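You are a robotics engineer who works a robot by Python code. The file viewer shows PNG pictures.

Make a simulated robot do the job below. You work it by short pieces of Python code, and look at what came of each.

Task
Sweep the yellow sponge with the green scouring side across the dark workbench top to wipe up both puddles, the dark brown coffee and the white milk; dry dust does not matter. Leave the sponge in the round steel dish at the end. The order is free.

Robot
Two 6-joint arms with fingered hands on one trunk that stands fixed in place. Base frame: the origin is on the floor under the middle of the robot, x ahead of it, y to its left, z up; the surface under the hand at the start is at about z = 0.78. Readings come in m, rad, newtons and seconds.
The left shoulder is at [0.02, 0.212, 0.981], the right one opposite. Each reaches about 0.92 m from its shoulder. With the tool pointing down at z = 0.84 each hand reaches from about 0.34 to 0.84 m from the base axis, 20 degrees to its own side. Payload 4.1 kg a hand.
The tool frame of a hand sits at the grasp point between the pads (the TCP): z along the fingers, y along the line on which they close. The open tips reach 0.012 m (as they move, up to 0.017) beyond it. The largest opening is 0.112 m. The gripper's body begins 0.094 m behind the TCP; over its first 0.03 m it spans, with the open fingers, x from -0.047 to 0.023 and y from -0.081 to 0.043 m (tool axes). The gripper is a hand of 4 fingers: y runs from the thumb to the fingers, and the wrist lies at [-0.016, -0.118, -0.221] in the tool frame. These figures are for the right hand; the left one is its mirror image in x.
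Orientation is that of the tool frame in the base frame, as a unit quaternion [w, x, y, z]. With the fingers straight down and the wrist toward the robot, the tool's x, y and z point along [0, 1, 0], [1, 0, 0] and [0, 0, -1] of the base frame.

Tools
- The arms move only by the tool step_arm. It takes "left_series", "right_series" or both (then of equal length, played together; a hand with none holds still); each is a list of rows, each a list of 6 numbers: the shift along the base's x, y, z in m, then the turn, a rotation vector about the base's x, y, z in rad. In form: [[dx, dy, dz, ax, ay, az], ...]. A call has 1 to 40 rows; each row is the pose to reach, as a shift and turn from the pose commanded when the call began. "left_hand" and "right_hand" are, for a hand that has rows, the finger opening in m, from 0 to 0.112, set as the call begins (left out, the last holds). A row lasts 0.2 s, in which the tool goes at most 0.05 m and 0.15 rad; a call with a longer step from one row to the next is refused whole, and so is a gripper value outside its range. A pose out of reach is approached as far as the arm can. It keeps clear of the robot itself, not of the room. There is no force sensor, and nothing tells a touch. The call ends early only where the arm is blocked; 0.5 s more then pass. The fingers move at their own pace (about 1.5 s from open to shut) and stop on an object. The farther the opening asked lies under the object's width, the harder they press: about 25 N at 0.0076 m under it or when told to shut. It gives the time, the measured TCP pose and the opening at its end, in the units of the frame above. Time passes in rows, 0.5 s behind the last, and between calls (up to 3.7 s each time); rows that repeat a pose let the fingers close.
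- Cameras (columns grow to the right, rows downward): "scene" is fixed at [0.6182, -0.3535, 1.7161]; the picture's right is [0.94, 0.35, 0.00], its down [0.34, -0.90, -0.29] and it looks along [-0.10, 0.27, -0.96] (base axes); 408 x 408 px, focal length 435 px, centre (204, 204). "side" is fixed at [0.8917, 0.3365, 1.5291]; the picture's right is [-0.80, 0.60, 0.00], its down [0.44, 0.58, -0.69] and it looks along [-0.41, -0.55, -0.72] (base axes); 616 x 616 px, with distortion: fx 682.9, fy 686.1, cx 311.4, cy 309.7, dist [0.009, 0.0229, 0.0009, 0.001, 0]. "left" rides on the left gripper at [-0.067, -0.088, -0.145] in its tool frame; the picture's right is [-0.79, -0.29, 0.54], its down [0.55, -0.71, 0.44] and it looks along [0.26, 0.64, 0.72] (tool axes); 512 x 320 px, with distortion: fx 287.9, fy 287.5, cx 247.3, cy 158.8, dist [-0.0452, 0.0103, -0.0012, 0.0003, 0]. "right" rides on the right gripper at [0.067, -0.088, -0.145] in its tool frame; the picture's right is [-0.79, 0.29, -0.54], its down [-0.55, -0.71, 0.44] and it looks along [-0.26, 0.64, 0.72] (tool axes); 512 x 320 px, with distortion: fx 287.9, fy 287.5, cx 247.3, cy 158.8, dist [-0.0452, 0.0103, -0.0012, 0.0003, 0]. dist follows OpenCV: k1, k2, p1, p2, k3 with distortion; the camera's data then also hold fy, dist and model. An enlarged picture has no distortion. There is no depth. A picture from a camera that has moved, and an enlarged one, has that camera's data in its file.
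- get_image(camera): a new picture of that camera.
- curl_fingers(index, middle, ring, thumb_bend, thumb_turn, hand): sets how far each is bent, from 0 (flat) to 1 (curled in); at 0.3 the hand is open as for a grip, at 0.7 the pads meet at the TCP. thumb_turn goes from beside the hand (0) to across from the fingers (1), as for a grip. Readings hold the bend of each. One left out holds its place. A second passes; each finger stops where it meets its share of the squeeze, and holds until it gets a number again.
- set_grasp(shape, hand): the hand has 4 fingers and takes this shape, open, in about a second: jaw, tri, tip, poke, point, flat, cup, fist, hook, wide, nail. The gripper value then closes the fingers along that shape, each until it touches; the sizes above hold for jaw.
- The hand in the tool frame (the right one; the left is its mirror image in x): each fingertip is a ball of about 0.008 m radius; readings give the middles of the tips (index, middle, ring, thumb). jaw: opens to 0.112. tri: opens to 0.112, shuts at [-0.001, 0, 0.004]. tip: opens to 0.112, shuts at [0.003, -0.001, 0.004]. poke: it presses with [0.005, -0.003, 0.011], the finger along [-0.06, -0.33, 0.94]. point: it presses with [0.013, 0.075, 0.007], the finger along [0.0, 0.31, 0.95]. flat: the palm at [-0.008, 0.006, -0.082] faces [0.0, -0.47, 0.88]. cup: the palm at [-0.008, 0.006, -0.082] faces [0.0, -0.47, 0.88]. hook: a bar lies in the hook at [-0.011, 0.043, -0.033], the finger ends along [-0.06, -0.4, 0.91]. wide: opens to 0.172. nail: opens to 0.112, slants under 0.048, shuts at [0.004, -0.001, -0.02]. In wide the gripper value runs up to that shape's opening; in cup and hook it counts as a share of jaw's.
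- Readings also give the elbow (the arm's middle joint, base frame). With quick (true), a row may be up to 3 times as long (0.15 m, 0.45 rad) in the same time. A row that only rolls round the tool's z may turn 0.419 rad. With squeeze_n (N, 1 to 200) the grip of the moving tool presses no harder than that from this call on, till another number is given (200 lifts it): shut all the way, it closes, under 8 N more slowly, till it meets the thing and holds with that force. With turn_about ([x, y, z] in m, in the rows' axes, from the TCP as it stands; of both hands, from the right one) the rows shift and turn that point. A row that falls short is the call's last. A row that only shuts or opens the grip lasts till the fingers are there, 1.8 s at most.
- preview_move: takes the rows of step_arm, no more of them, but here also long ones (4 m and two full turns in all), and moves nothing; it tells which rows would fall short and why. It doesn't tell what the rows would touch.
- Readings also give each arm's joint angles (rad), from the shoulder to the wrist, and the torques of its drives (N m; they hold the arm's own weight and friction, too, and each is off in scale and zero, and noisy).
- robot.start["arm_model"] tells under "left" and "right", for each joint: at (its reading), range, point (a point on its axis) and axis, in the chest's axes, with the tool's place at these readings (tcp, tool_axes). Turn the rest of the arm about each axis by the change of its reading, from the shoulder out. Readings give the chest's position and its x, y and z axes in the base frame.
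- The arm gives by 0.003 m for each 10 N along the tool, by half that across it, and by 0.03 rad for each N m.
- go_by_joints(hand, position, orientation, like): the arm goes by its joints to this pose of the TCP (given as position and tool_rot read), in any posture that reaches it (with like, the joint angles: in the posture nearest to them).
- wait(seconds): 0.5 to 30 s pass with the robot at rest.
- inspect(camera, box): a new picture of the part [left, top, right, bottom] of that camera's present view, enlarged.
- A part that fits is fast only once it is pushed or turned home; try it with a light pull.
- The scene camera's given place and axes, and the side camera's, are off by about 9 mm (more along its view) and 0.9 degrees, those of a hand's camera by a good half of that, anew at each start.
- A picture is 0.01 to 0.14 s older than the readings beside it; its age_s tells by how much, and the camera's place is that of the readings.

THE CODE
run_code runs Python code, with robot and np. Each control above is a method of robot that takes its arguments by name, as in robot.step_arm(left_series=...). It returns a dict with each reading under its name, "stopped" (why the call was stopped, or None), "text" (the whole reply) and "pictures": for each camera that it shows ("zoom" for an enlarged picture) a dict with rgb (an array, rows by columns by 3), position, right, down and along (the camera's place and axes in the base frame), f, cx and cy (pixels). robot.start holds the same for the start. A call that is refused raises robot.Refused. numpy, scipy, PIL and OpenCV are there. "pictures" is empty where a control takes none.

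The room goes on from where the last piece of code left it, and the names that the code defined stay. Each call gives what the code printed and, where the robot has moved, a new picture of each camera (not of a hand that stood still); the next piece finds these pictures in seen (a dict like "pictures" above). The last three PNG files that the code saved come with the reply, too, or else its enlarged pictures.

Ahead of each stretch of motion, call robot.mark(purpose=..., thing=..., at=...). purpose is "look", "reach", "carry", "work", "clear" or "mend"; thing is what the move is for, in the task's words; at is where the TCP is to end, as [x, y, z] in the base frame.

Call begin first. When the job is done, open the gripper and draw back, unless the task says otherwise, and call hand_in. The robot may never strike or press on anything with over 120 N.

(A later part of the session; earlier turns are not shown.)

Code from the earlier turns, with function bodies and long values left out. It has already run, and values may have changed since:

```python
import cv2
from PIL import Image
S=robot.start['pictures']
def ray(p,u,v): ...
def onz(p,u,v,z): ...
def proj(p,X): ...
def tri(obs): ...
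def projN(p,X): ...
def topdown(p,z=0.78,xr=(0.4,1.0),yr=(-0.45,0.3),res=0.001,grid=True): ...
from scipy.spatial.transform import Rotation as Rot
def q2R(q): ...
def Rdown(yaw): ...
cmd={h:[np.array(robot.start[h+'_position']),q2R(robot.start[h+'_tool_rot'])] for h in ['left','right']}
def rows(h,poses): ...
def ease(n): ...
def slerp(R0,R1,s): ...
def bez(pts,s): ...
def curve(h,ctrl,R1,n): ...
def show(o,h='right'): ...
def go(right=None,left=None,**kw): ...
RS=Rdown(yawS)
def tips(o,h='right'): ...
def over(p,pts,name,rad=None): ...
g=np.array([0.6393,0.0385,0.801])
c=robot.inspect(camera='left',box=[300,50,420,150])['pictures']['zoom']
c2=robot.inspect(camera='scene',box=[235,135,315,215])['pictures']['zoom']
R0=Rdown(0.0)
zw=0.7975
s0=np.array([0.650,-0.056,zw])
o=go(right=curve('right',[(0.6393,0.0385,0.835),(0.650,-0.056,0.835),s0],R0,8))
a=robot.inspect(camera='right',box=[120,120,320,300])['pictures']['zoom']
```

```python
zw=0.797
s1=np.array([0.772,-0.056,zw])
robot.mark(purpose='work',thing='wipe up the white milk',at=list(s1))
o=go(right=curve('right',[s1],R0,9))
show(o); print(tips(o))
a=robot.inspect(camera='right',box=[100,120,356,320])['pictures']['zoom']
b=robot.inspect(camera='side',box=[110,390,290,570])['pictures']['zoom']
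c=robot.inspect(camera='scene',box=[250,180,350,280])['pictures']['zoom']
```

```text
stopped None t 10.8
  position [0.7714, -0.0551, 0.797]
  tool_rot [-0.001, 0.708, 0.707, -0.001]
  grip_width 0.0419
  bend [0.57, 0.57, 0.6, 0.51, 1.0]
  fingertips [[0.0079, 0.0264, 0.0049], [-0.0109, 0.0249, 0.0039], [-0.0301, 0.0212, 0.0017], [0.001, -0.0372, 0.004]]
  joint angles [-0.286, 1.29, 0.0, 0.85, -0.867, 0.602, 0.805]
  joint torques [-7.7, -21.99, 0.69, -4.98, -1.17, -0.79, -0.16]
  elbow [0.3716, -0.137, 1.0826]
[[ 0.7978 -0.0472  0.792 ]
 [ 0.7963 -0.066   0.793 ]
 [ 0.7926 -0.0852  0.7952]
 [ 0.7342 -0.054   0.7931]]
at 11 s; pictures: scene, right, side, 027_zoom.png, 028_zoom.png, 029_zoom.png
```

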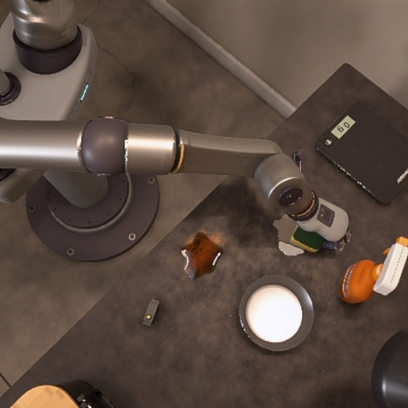

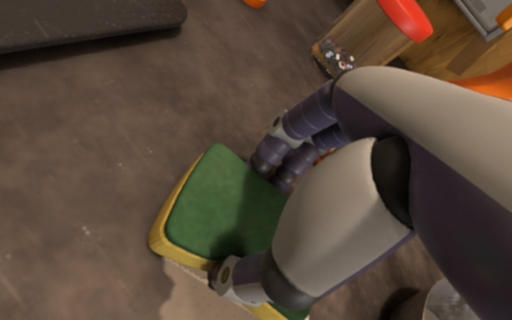

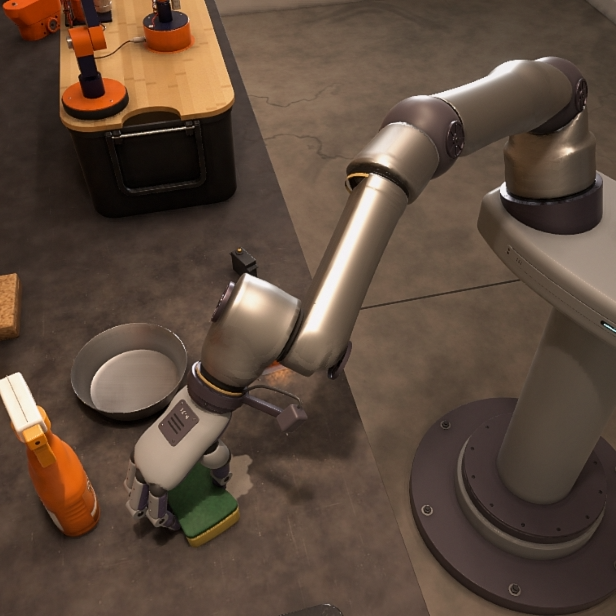

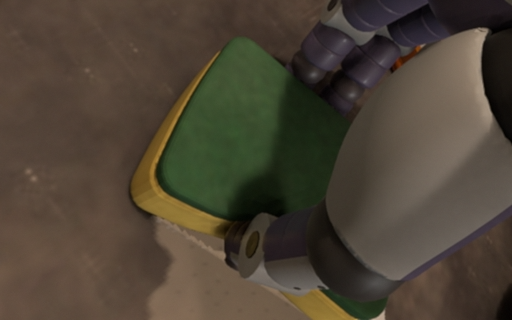

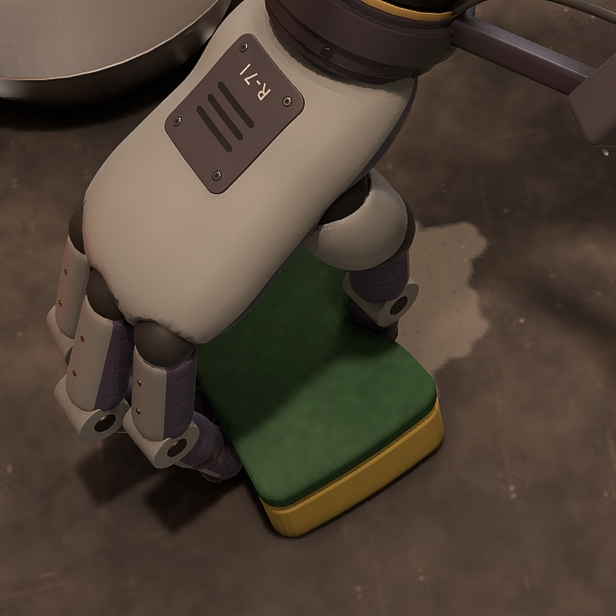

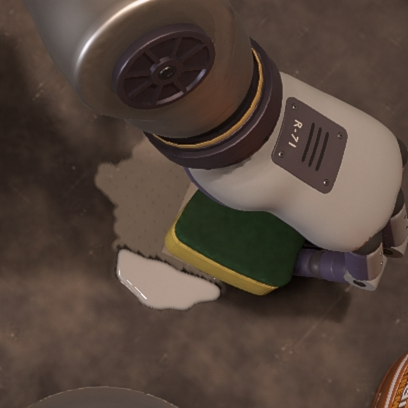

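```python
def polyline(h,pts,v=0.08,rad=0.015,R1=None,ramp=0.3):
    p0,Rs=cmd[h]; pts=[np.array(p0)]+[np.array(p,float) for p in pts]
    C=[pts[0]]
    for a,b,c in zip(pts[:-2],pts[1:-1],pts[2:]):
        la,lc=np.linalg.norm(b-a),np.linalg.norm(c-b)
        A=b+(a-b)*min(rad/la,.5); B=b+(c-b)*min(rad/lc,.5)
        C+= [bez([A,b,B],s) for s in np.linspace(0,1,12)]
    C.append(pts[-1]); C=np.array(C)
    L=np.r_[0,np.cumsum(np.linalg.norm(np.diff(C,axis=0),axis=1))]
    n=int(np.ceil((L[-1]/v+ramp)/0.2)); T=n*0.2
    tt=np.linspace(0,T,2000); vel=np.clip(np.minimum(tt,T-tt)/ramp,0,1); s=np.cumsum(vel); s/=s[-1]
    out=[]
    for k in range(1,n+1):
        e=np.interp(k*0.2,tt,s)
        out.append((np.array([np.interp(e*L[-1],L,C[:,i]) for i in range(3)]),Rs if R1 is None else slerp(Rs,R1,e)))
    return out
Image.fromarray(topdown(c,xr=(0.62,0.86),yr=(-0.2,0.04),res=0.0004)).save('a.png')
zw=0.7962
s2=np.array([0.652,-0.100,zw])
robot.mark(purpose='work',thing='wipe up the white milk',at=list(s2))
o=go(right=polyline('right',[(0.782,-0.100,zw),s2],v=0.07,rad=0.02))
show(o); print(tips(o))
b=robot.inspect(camera='side',box=[130,370,310,550])['pictures']['zoom']
c=robot.inspect(camera='scene',box=[245,185,345,285])['pictures']['zoom']
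Image.fromarray(b['rgb']).save('b.png')
Image.fromarray(topdown(c,xr=(0.62,0.86),yr=(-0.2,0.04),res=0.0004)).save('c.png')
```

```text
stopped None t 14.0
  position [0.6532, -0.099, 0.7966]
  tool_rot [0.002, 0.707, 0.707, 0.001]
  grip_width 0.0413
  bend [0.56, 0.57, 0.6, 0.52, 1.0]
  fingertips [[0.0086, 0.0261, 0.0046], [-0.0111, 0.0262, 0.0041], [-0.0301, 0.0212, 0.0017], [0.0009, -0.0351, 0.0037]]
  joint angles [-0.154, 0.883, 0.0, 1.778, -1.957, 0.405, 1.897]
  joint torques [-6.04, -16.69, 0.64, -2.37, -0.17, -0.17, -0.31]
  elbow [0.3266, -0.239, 1.1931]
[[ 0.6793 -0.0904  0.7921]
 [ 0.6794 -0.1101  0.7926]
 [ 0.6744 -0.1291  0.795 ]
 [ 0.6181 -0.0981  0.7927]]
at 14 s; pictures: scene, right, side, a.png, b.png, c.png
```

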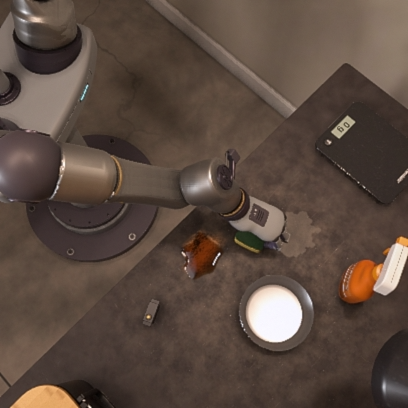

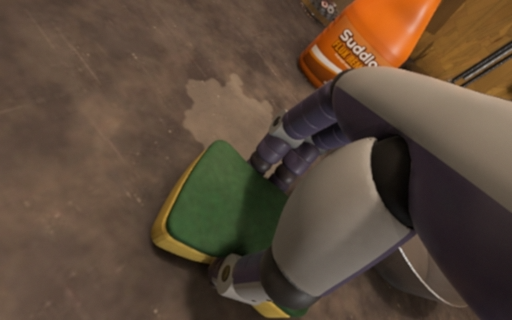

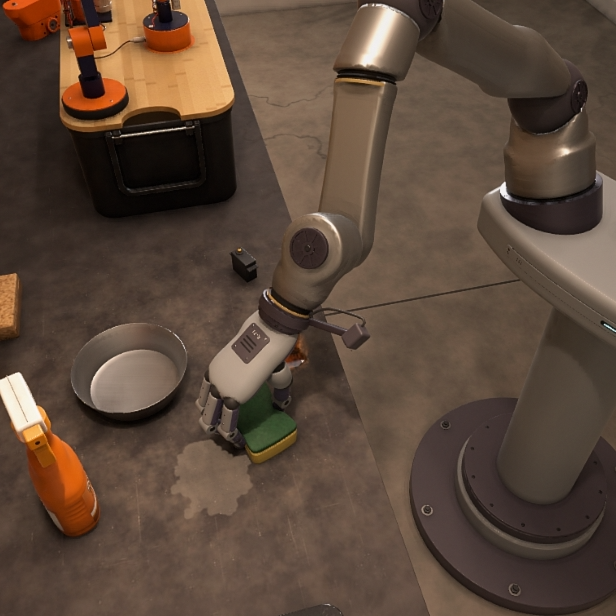

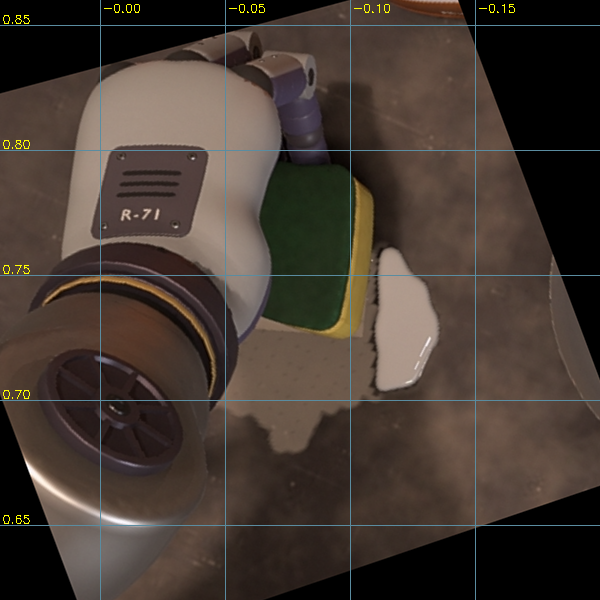

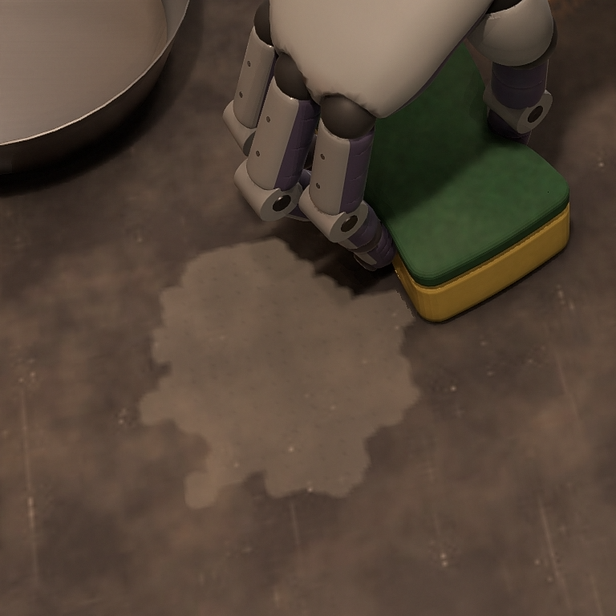

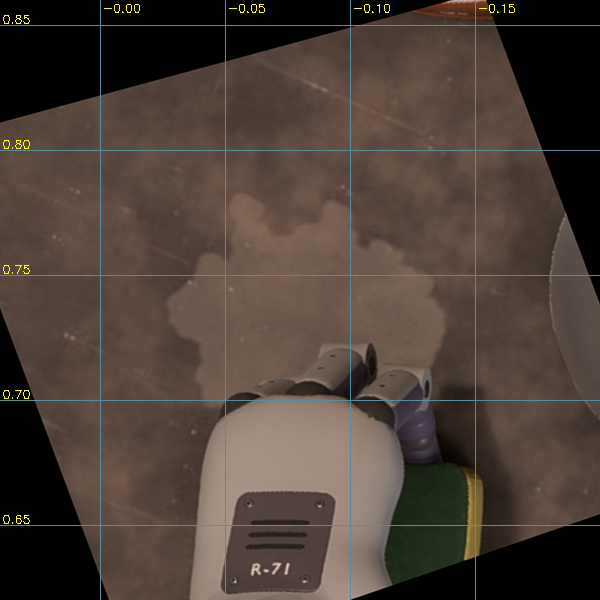

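```python
b=robot.inspect(camera='side',box=[160,425,265,530])['pictures']['zoom']
a=robot.inspect(camera='right',box=[160,55,300,160])['pictures']['zoom']
def enh(im,g=3.0):
    im=im.astype(float); m=np.median(im.reshape(-1,3),0)
    return np.clip((im-m)*g+110,0,255).astype(np.uint8)
Image.fromarray(enh(b['rgb'])).save('b.png')
Image.fromarray(enh(a['rgb'])).resize((1024,640),Image.BICUBIC).save('a.png')
Image.fromarray(enh(topdown(b,xr=(0.66,0.82),yr=(-0.16,0.0),res=0.00025,grid=False))).save('c.png')
```

```text
at 14 s; pictures: b.png, a.png, c.png
```

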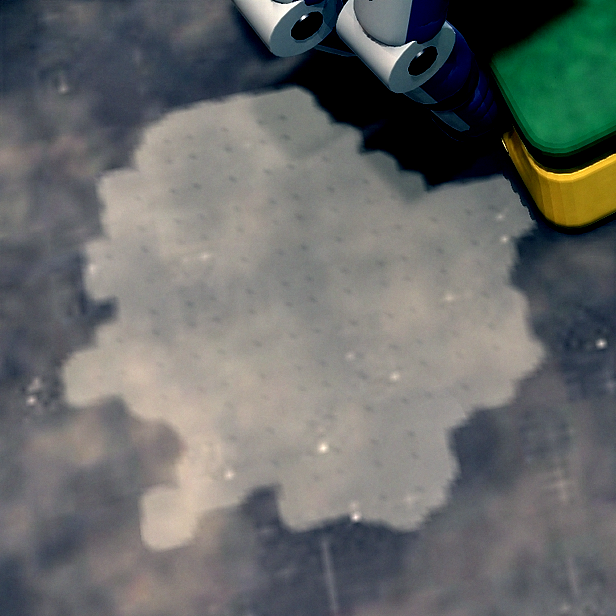

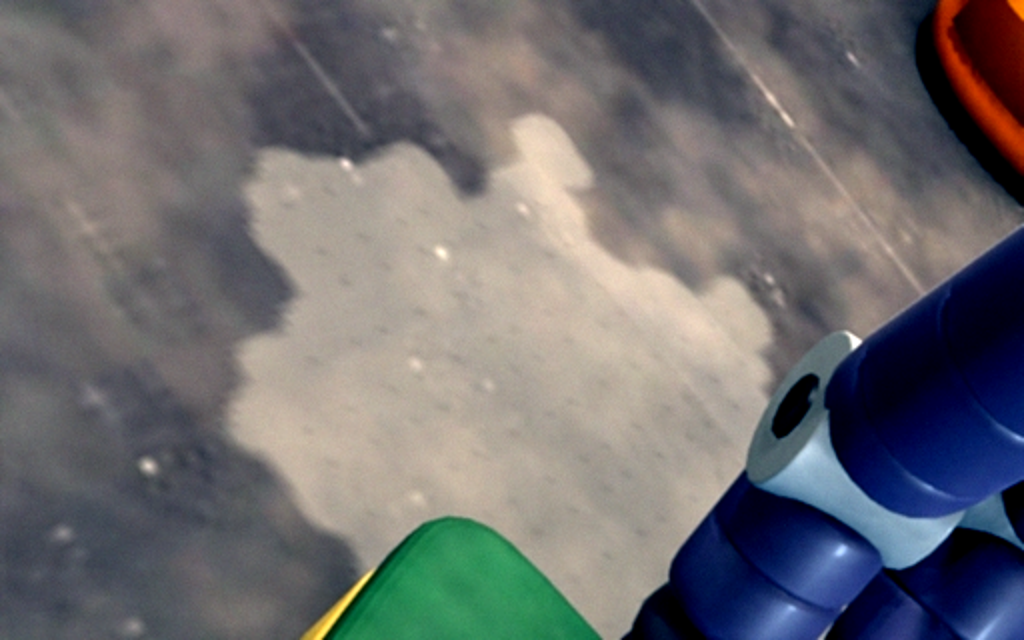

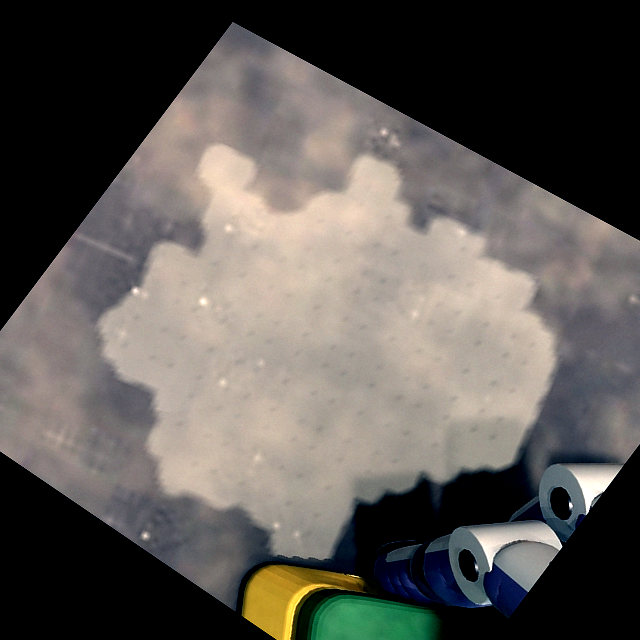

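```python
zw=0.796
s3=np.array([0.648,-0.096,zw])
robot.mark(purpose='work',thing='wipe up the white milk',at=list(s3))
o=go(right=polyline('right',[(0.668,-0.060,zw),(0.785,-0.060,zw),(0.780,-0.096,zw),s3],v=0.08,rad=0.018))
show(o); print(tips(o))
b=robot.inspect(camera='side',box=[130,370,310,550])['pictures']['zoom']
c=robot.inspect(camera='scene',box=[245,185,345,285])['pictures']['zoom']
Image.fromarray(b['rgb']).save('b.png')
Image.fromarray(enh(topdown(b,xr=(0.62,0.86),yr=(-0.2,0.04),res=0.0004,grid=False),2)).save('a.png')
Image.fromarray(topdown(c,xr=(0.62,0.86),yr=(-0.2,0.04),res=0.0004)).save('c.png')
```

```text
stopped None t 18.6
  position [0.6496, -0.0952, 0.7975]
  tool_rot [0.001, 0.707, 0.707, 0.001]
  grip_width 0.0413
  bend [0.56, 0.57, 0.6, 0.52, 1.0]
  fingertips [[0.0086, 0.0261, 0.0046], [-0.0111, 0.0262, 0.0041], [-0.0301, 0.0212, 0.0017], [0.0009, -0.0351, 0.0037]]
  joint angles [-0.161, 0.881, 0.0, 1.791, -1.969, 0.41, 1.918]
  joint torques [-6.35, -16.91, 0.75, -2.66, -0.23, -0.14, -0.28]
  elbow [0.3237, -0.2377, 1.1949]
[[ 0.6757 -0.0866  0.793 ]
 [ 0.6758 -0.1063  0.7935]
 [ 0.6708 -0.1253  0.7959]
 [ 0.6145 -0.0943  0.7937]]
at 19 s; pictures: scene, right, side, b.png, a.png, c.png
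```

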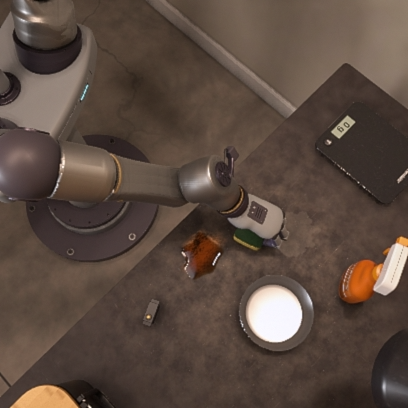

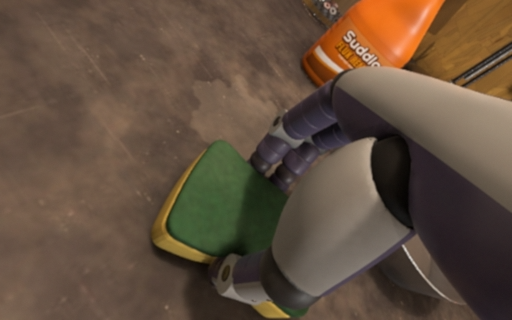

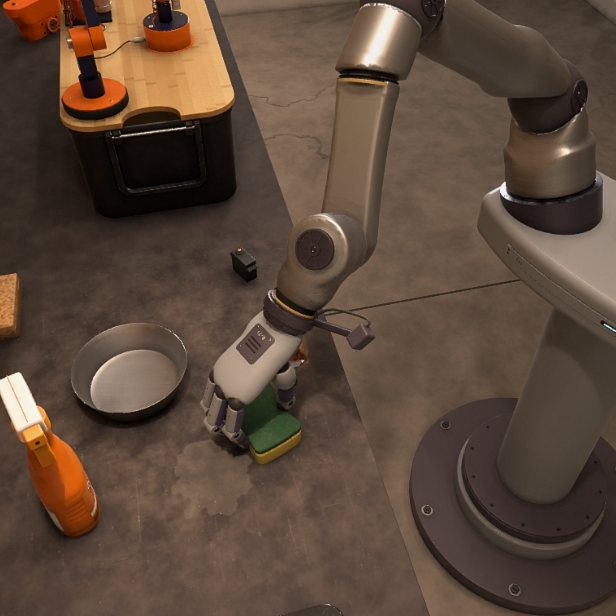

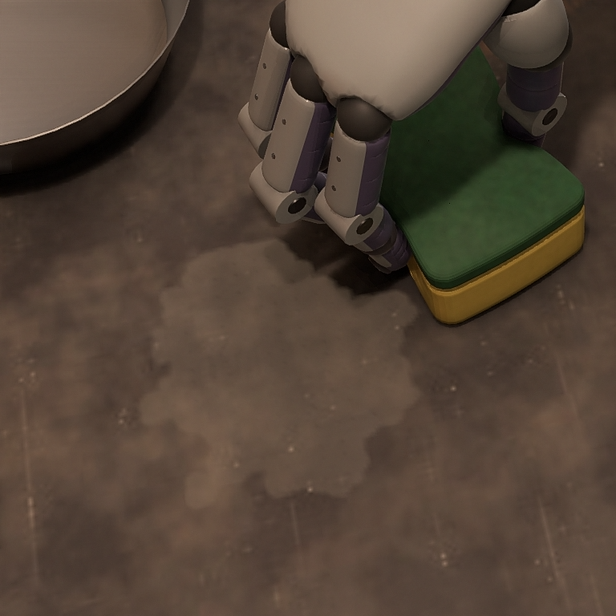

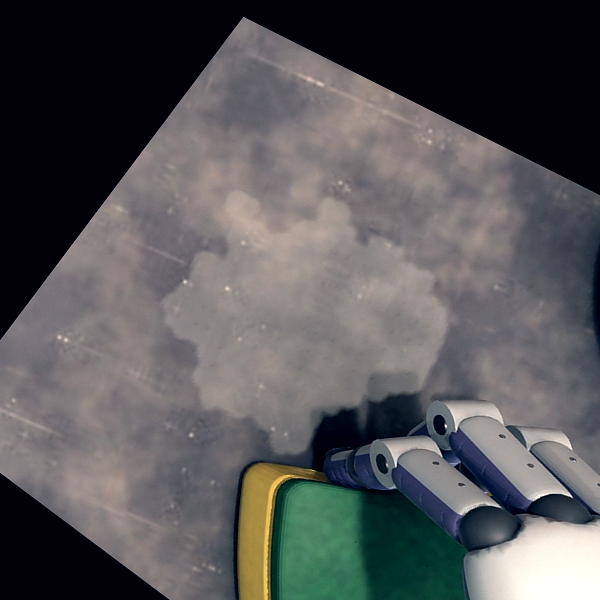

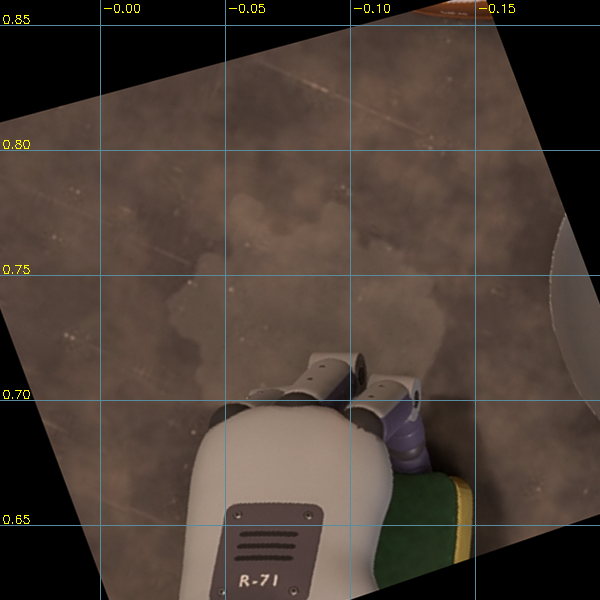

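```python
b1=b
o=robot.wait(seconds=4)
b2=robot.inspect(camera='side',box=[130,370,310,550])['pictures']['zoom']
def contrast(p):
    t=topdown(p,xr=(0.62,0.86),yr=(-0.2,0.04),res=0.0004,grid=False).astype(float).mean(2)
    return t[280:380,230:400].mean(), t[100:170,200:380].mean()
print(contrast(b1),contrast(b2))
Image.fromarray(np.hstack([enh(b1['rgb'],2),enh(b2['rgb'],2)])).save('a.png')
```

```text
(np.float64(78.62588235294116), np.float64(73.40309523809523)) (np.float64(72.56888235294117), np.float64(73.39624338624338))
at 23 s; pictures: scene, side, a.png
```

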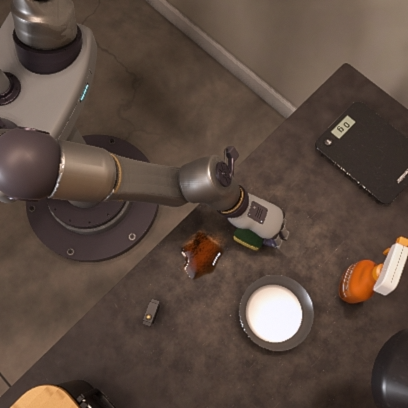

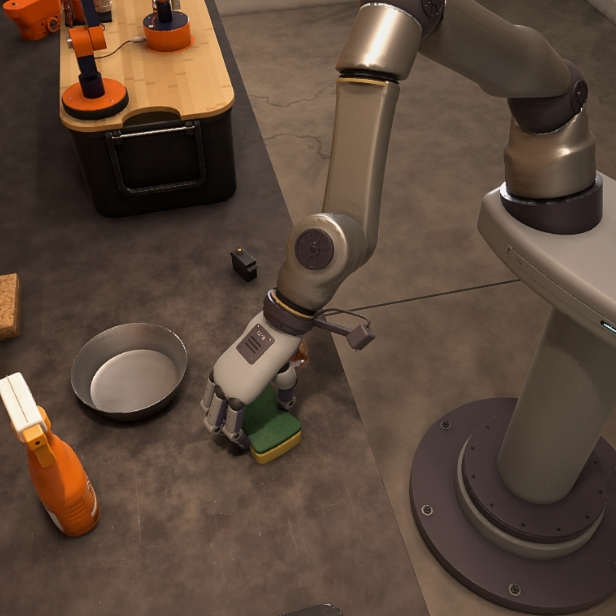

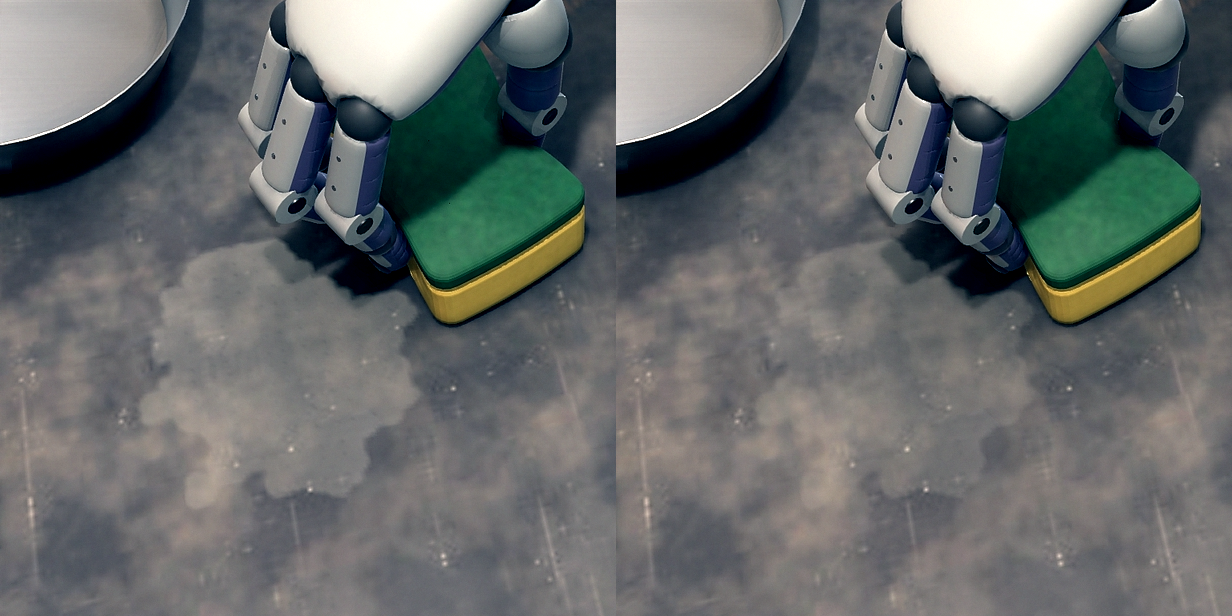

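```python
from scipy.optimize import least_squares
M=robot.start['arm_model']['right']; chest=np.array(robot.start['chest position'])
def fk(q):
    p=np.array(M['tcp']); Rm=Rot.from_matrix(np.array(M['tool_axes']).T)
    for i in reversed(range(7)):
        ax=np.array(M['axis'][i])
        if not ax.any(): continue
        r=Rot.from_rotvec(ax/np.linalg.norm(ax)*(q[i]-M['at'][i])); c=np.array(M['point'][i])
        p=c+r.apply(p-c); Rm=r*Rm
    return p+chest,Rm
def ik(p,R,q0):
    def f(x):
        q=np.insert(x,2,0); a,b=fk(q); return np.r_[a-p,0.2*(b*R.inv()).as_rotvec()]
    s=least_squares(f,np.delete(q0,2)); return np.insert(s.x,2,0)
print(fk(o['right_joint angles'])[0],o['right_position'])
yc=np.radians(-20); RC=Rdown(yc); U=np.array([np.cos(yc),np.sin(yc),0]); W=np.array([-np.sin(yc),np.cos(yc),0])
def uw(u,w,z=0.7962): return U*u+W*w+np.array([0,0,z])
A=curve('right',[cmd['right'][0]+[0,0,0.018],uw(0.622,0.112,0.814),uw(0.622,0.112)],RC,5)
save=list(cmd['right']); cmd['right']=[A[-1][0],A[-1][1]]
B=polyline('right',[uw(0.622,0.024),uw(0.550,0.024),uw(0.550,-0.026),uw(0.628,-0.026)],v=0.07,rad=0.015)
cmd['right']=save
q=np.array(o['right_joint angles'])
for p,R in A+B:
    q=ik(p,R,q)
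    kn=[p+R.apply([x,0.058,-0.015]) for x in (0.02,-0.011,-0.042)]
    print(p,q,round(min(np.linalg.norm(k[:2]-[0.74,-0.262]) for k in kn)-0.077,3))
im=topdown(S['side'],xr=(0.42,0.84),yr=(-0.42,0.0),res=0.0006)
for p,R in A+B:
    pts=[p+R.apply([x,y,0]) for x,y in [(0.042,0.026),(-0.052,0.024),(-0.052,-0.037),(0.042,-0.035)]]
    cv2.polylines(im,[np.array([[(0-P_[1])/0.0006,(0.84-P_[0])/0.0006] for P_ in pts],np.int32)],True,(0,255,0),1)
Image.fromarray(im).save('a.png')
```

```text
[ 0.6481 -0.0959  0.7973] [0.6494, -0.0951, 0.7975]
[ 0.6475 -0.0962  0.8001] [-0.1733  0.8778  0.      1.7941 -1.9291  0.4319  1.9173] 0.05
[ 0.6413 -0.099   0.8081] [-0.2016  0.859   0.      1.8196 -1.8667  0.4952  1.9547] 0.046
[ 0.6296 -0.1044  0.8082] [-0.2226  0.8459  0.      1.8647 -1.842   0.5718  2.0503] 0.044
[ 0.6233 -0.1073  0.8003] [-0.235   0.8588  0.      1.8823 -1.8254  0.6301  2.1316] 0.045
[ 0.6228 -0.1075  0.7962] [-0.2405  0.8704  0.      1.879  -1.8123  0.651   2.1561] 0.045
[ 0.6212 -0.1119  0.7962] [-0.2315  0.8628  0.      1.8903 -1.8264  0.6487  2.1636] 0.043
[ 0.6168 -0.1239  0.7962] [-0.2067  0.8425  0.      1.92   -1.8647  0.6423  2.1828] 0.037
[ 0.6121 -0.1369  0.7962] [-0.1791  0.8209  0.      1.9504 -1.9059  0.6354  2.202 ] 0.033
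[ 0.6073 -0.15    0.7962] [-0.1508  0.8     0.      1.9786 -1.9465  0.6284  2.2196] 0.029
[ 0.6026 -0.1631  0.7962] [-0.1218  0.7795  0.      2.0049 -1.9866  0.6212  2.2356] 0.028
[ 0.5978 -0.1761  0.7962] [-0.0922  0.7597  0.      2.0292 -2.0262  0.6138  2.2501] 0.028
[ 0.5888 -0.1859  0.7962] [-0.0682  0.7365  0.      2.0671 -2.0726  0.6133  2.2792] 0.033
[ 0.5753 -0.1839  0.7962] [-0.0703  0.7178  0.      2.1171 -2.1081  0.6295  2.3254] 0.047
[ 0.5623 -0.1791  0.7962] [-0.0796  0.7033  0.      2.1637 -2.1342  0.6485  2.3688] 0.061
[ 0.5492 -0.1744  0.7962] [-0.0898  0.6897  0.      2.2094 -2.1572  0.6681  2.4105] 0.074
[ 0.5361 -0.1698  0.7962] [-0.1005  0.6768  0.      2.2543 -2.178   0.6882  2.4506] 0.088
[ 0.5234 -0.1734  0.7962] [-0.0907  0.6571  0.      2.2998 -2.2142  0.7017  2.4851] 0.099
[ 0.5176 -0.1859  0.7962] [-0.0562  0.6371  0.      2.3232 -2.2558  0.6989  2.4952] 0.101
[ 0.5129 -0.199   0.7962] [-0.0194  0.6183  0.      2.3412 -2.2964  0.6933  2.501 ] 0.1
[ 0.514  -0.2122  0.7962] [ 0.017   0.6069  0.      2.3377 -2.3243  0.6782  2.4909] 0.095
[ 0.5258 -0.219   0.7962] [ 0.0313  0.6162  0.      2.2965 -2.3112  0.6542  2.4563] 0.081
[ 0.5389 -0.2238  0.7962] [ 0.0387  0.6299  0.      2.2506 -2.2879  0.6315  2.4183] 0.068
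[ 0.5519 -0.2286  0.7962] [ 0.0452  0.6446  0.      2.2041 -2.2618  0.6095  2.3785] 0.054
[ 0.565  -0.2333  0.7962] [ 0.051   0.6602  0.      2.1567 -2.2326  0.5883  2.3366] 0.04
[ 0.5769 -0.2377  0.7962] [ 0.0555  0.6754  0.      2.1126 -2.203   0.5696  2.296 ] 0.027
[ 0.5812 -0.2392  0.7962] [ 0.057   0.6811  0.      2.0965 -2.1915  0.5631  2.2809] 0.023
at 23 s; pictures: a.png
```

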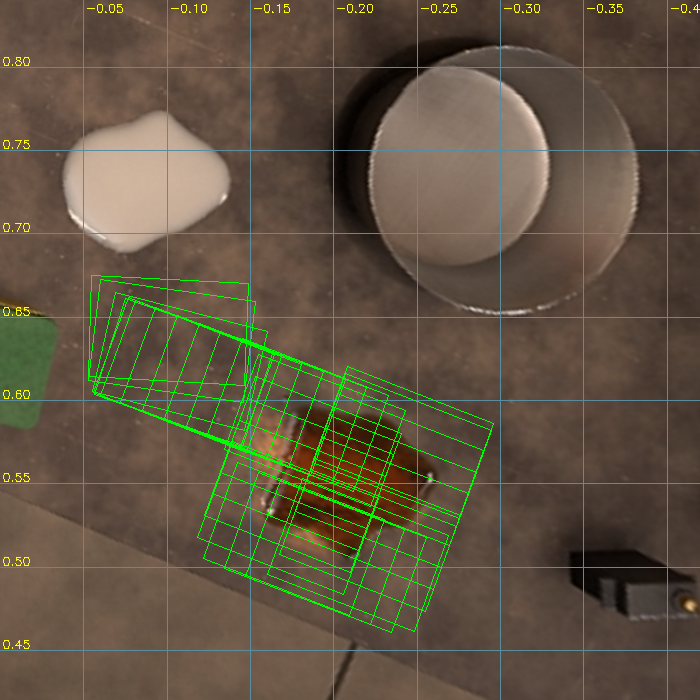

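```python
zw=0.796
B=polyline('right',[uw(0.622,0.085,zw),uw(0.622,0.026,zw),uw(0.553,0.026,zw),uw(0.553,-0.026,zw),uw(0.630,-0.026,zw)],v=0.07,rad=0.015)
B=[(p,slerp(R0,RC,ease(5)[min(i,4)])) for i,(p,_) in enumerate(B)]
robot.mark(purpose='work',thing='wipe up the dark brown coffee',at=list(B[-1][0]))
o=go(right=B)
show(o); print(tips(o))
b=robot.inspect(camera='side',box=[180,270,360,450])['pictures']['zoom']
c=robot.inspect(camera='scene',box=[160,205,280,325])['pictures']['zoom']
d=robot.inspect(camera='left',box=[400,0,512,80])['pictures']['zoom']
```

```text
stopped None t 27.5
  position [0.5824, -0.2389, 0.7962]
  tool_rot [-0.004, 0.819, 0.574, 0.001]
  grip_width 0.0419
  bend [0.57, 0.57, 0.6, 0.51, 1.0]
  fingertips [[0.0081, 0.0262, 0.0056], [-0.0106, 0.025, 0.0043], [-0.0301, 0.0212, 0.0017], [0.0014, -0.0374, 0.0036]]
  joint angles [0.059, 0.679, 0.0, 2.094, -2.187, 0.553, 2.274]
  joint torques [-5.05, -14.94, 0.76, -3.59, -0.55, 0.73, -0.17]
  elbow [0.2831, -0.3172, 1.2241]
[[ 0.6098 -0.2402  0.7905]
 [ 0.6023 -0.2574  0.7917]
 [ 0.5921 -0.2744  0.7942]
 [ 0.5477 -0.2248  0.7928]]
at 27 s; pictures: scene, right, side, 045_zoom.png, 046_zoom.png, 047_zoom.png
```

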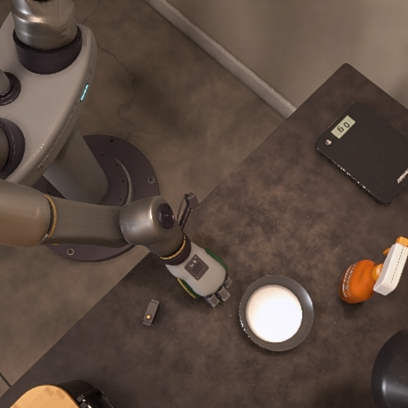

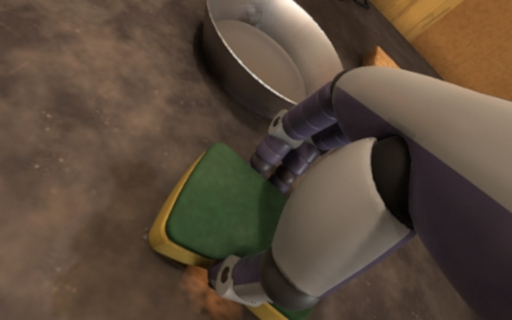

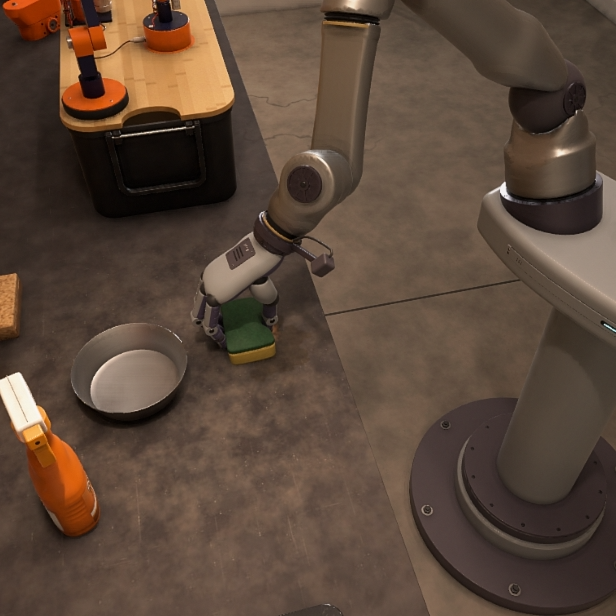

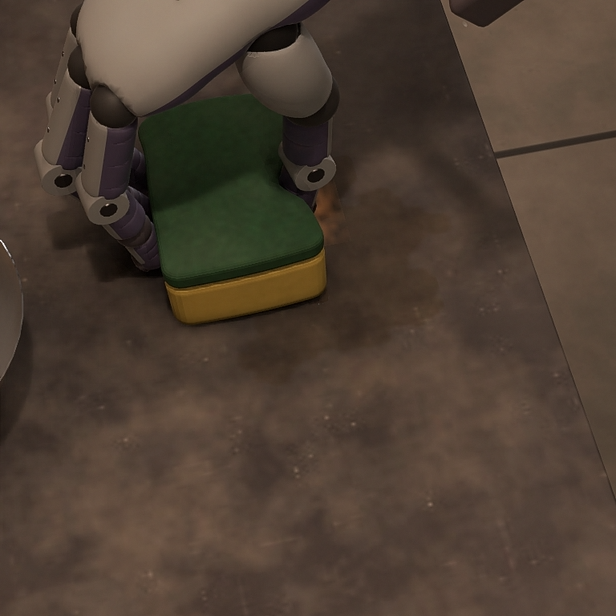

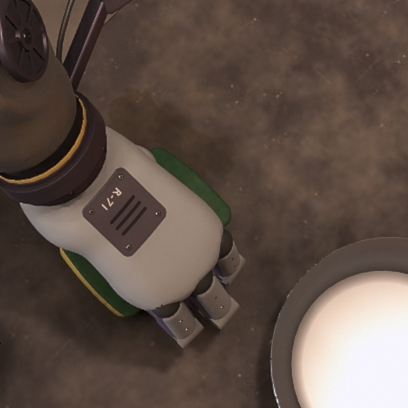

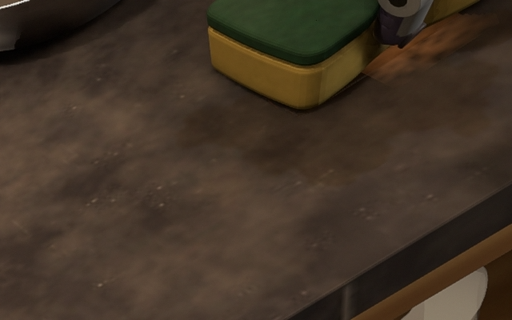

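```python
a=robot.inspect(camera='right',box=[130,230,274,320])['pictures']['zoom']
b=robot.inspect(camera='side',box=[230,290,333,393])['pictures']['zoom']
d=robot.inspect(camera='left',box=[440,0,512,45])['pictures']['zoom']
Image.fromarray(a['rgb']).resize((1024,640),Image.BICUBIC).save('a.png')
Image.fromarray(np.clip(b['rgb']*1.7,0,255).astype(np.uint8)).save('b.png')
Image.fromarray(np.clip(d['rgb']*1.7,0,255).astype(np.uint8)).resize((1024,640),Image.BICUBIC).save('c.png')
print(onz(seen['right'],200,280,.78),onz(seen['right'],215,310,.78))
```

```text
[ 0.5468 -0.2155  0.78  ] [ 0.5316 -0.226   0.78  ]
at 27 s; pictures: a.png, b.png, c.png
```

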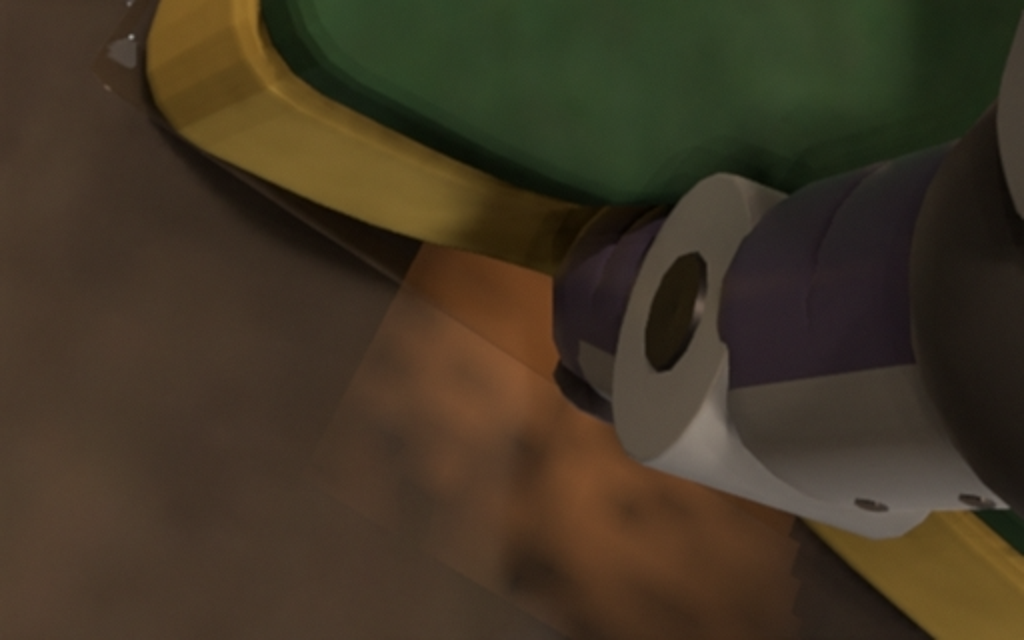

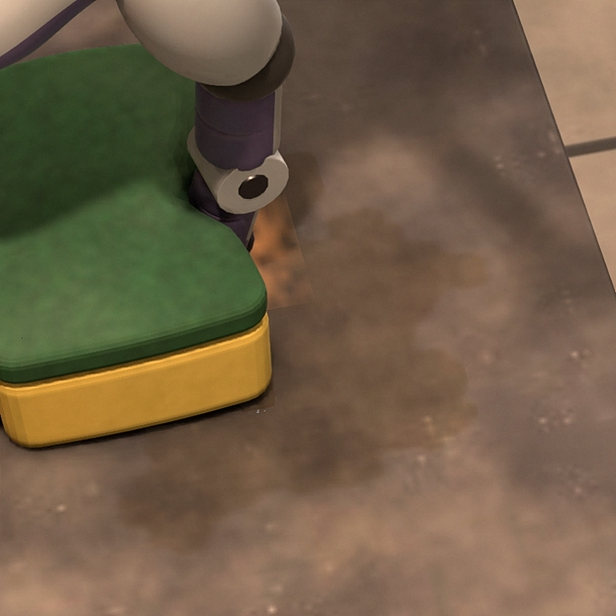

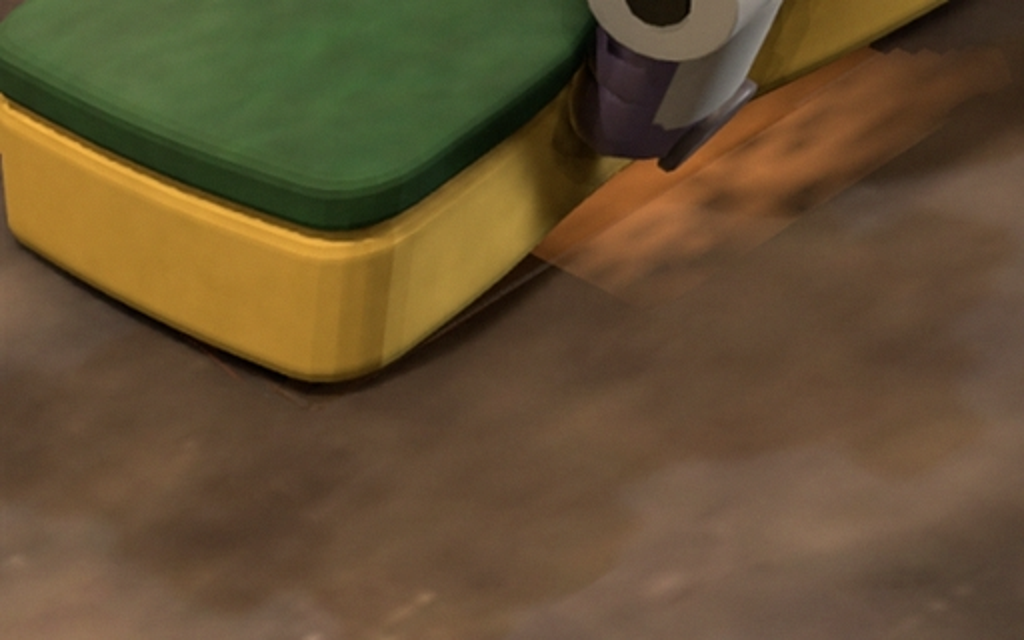

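```python
e=uw(0.620,0.085,zw)
robot.mark(purpose='work',thing='wipe up the dark brown coffee',at=list(e))
o=go(right=polyline('right',[e],v=0.075))
show(o)
c=robot.inspect(camera='scene',box=[155,205,255,305])['pictures']['zoom']
b=robot.inspect(camera='side',box=[200,280,350,430])['pictures']['zoom']
Image.fromarray(np.clip(c['rgb']*1.7,0,255).astype(np.uint8)).resize((816,816),Image.BICUBIC).save('c.png')
Image.fromarray(np.clip(b['rgb']*1.7,0,255).astype(np.uint8)).save('b.png')
```

```text
stopped None t 29.6
  position [0.6117, -0.133, 0.7976]
  tool_rot [-0.002, 0.82, 0.573, 0.001]
  grip_width 0.0418
  bend [0.57, 0.57, 0.6, 0.51, 1.0]
  fingertips [[0.0081, 0.0262, 0.0056], [-0.0106, 0.025, 0.0043], [-0.0301, 0.0212, 0.0017], [0.0001, -0.035, 0.0037]]
  joint angles [-0.185, 0.82, 0.0, 1.953, -1.901, 0.635, 2.204]
  joint torques [-7.07, -16.06, 0.85, -2.86, -0.76, -0.13, -0.1]
  elbow [0.3122, -0.2381, 1.2117]
at 30 s; pictures: scene, right, side, c.png, b.png
```

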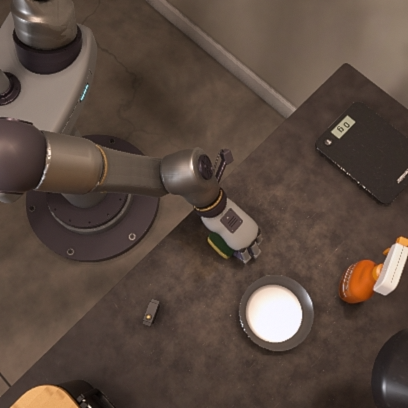

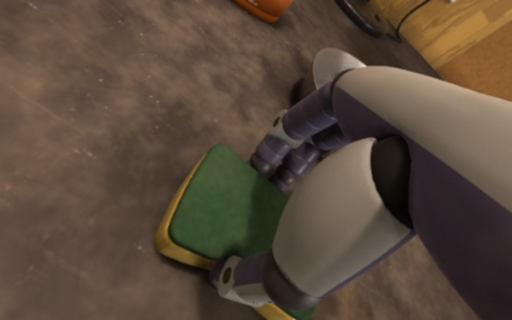

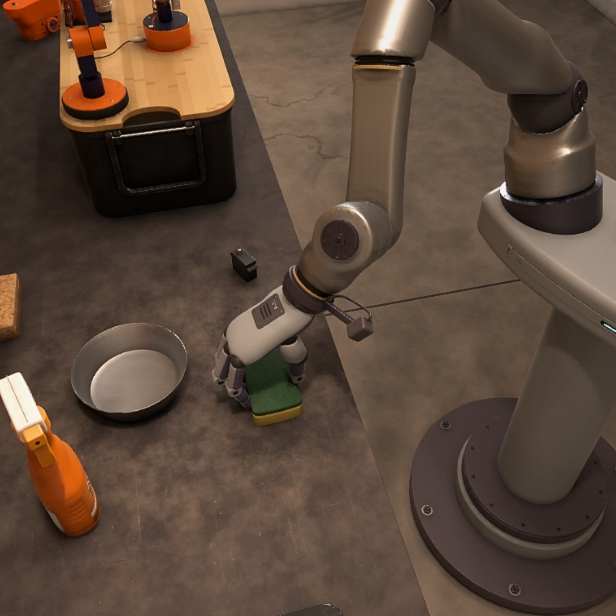

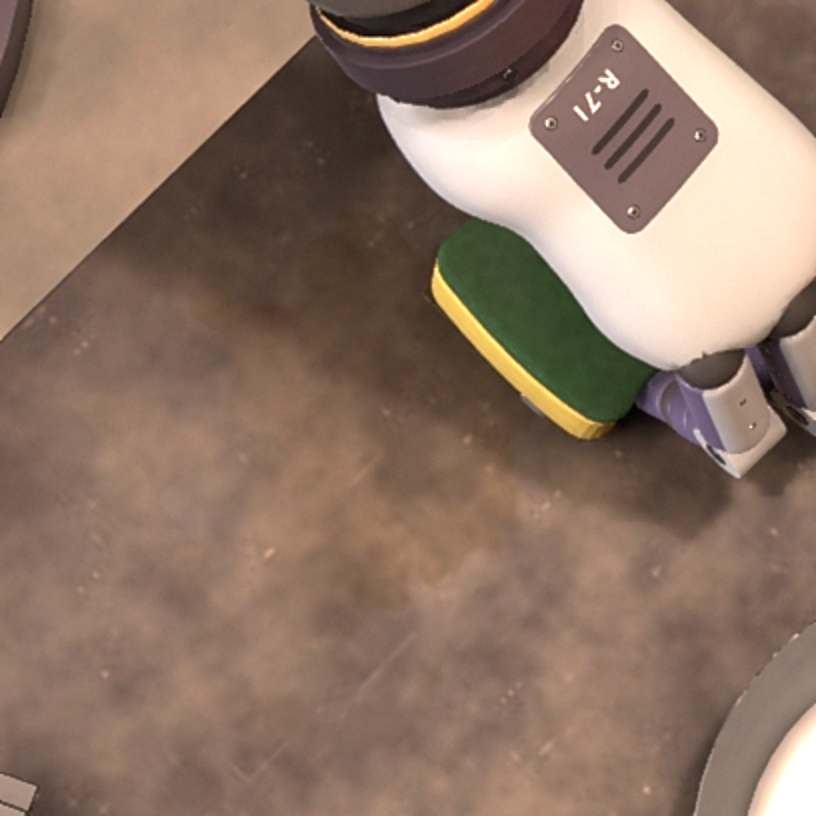

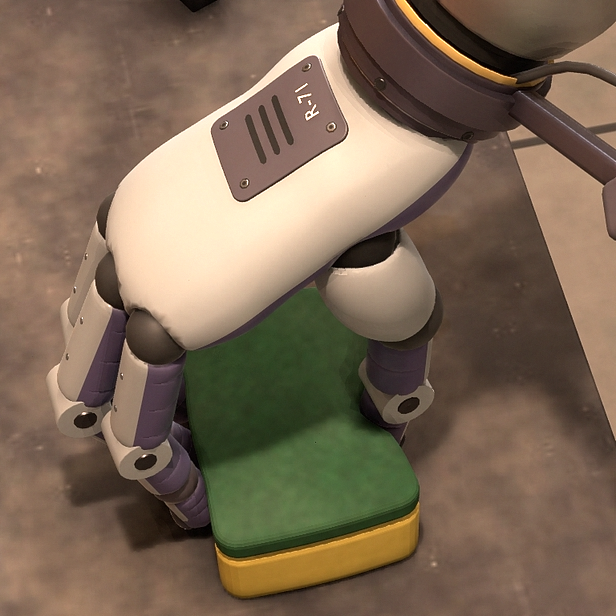

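```python
ds=robot.inspect(camera='side',box=[60,305,200,445])['pictures']['zoom']
dc=robot.inspect(camera='scene',box=[230,267,322,359])['pictures']['zoom']
ks=robot.inspect(camera='side',box=[205,335,308,438])['pictures']['zoom']
kc=robot.inspect(camera='scene',box=[205,205,275,275])['pictures']['zoom']
oK=o
Image.fromarray(np.hstack([np.clip(ds['rgb']*1.5,0,255).astype(np.uint8),cv2.resize(dc['rgb'],(616,616),interpolation=cv2.INTER_CUBIC)])).save('a.png')
Image.fromarray(np.hstack([np.clip(ks['rgb']*1.5,0,255).astype(np.uint8),cv2.resize(kc['rgb'],(616,616),interpolation=cv2.INTER_CUBIC)])).save('b.png')
import os; print(sorted(os.listdir('.')))
```

```text
['.link', '.mark', '.new', '.shown', 'a.png', 'b.png', 'c.png', 'now.json', 'pics', 'printed.txt', 'td_left.png', 'td_scene.png', 'td_side.png']
at 30 s; pictures: a.png, b.png
```

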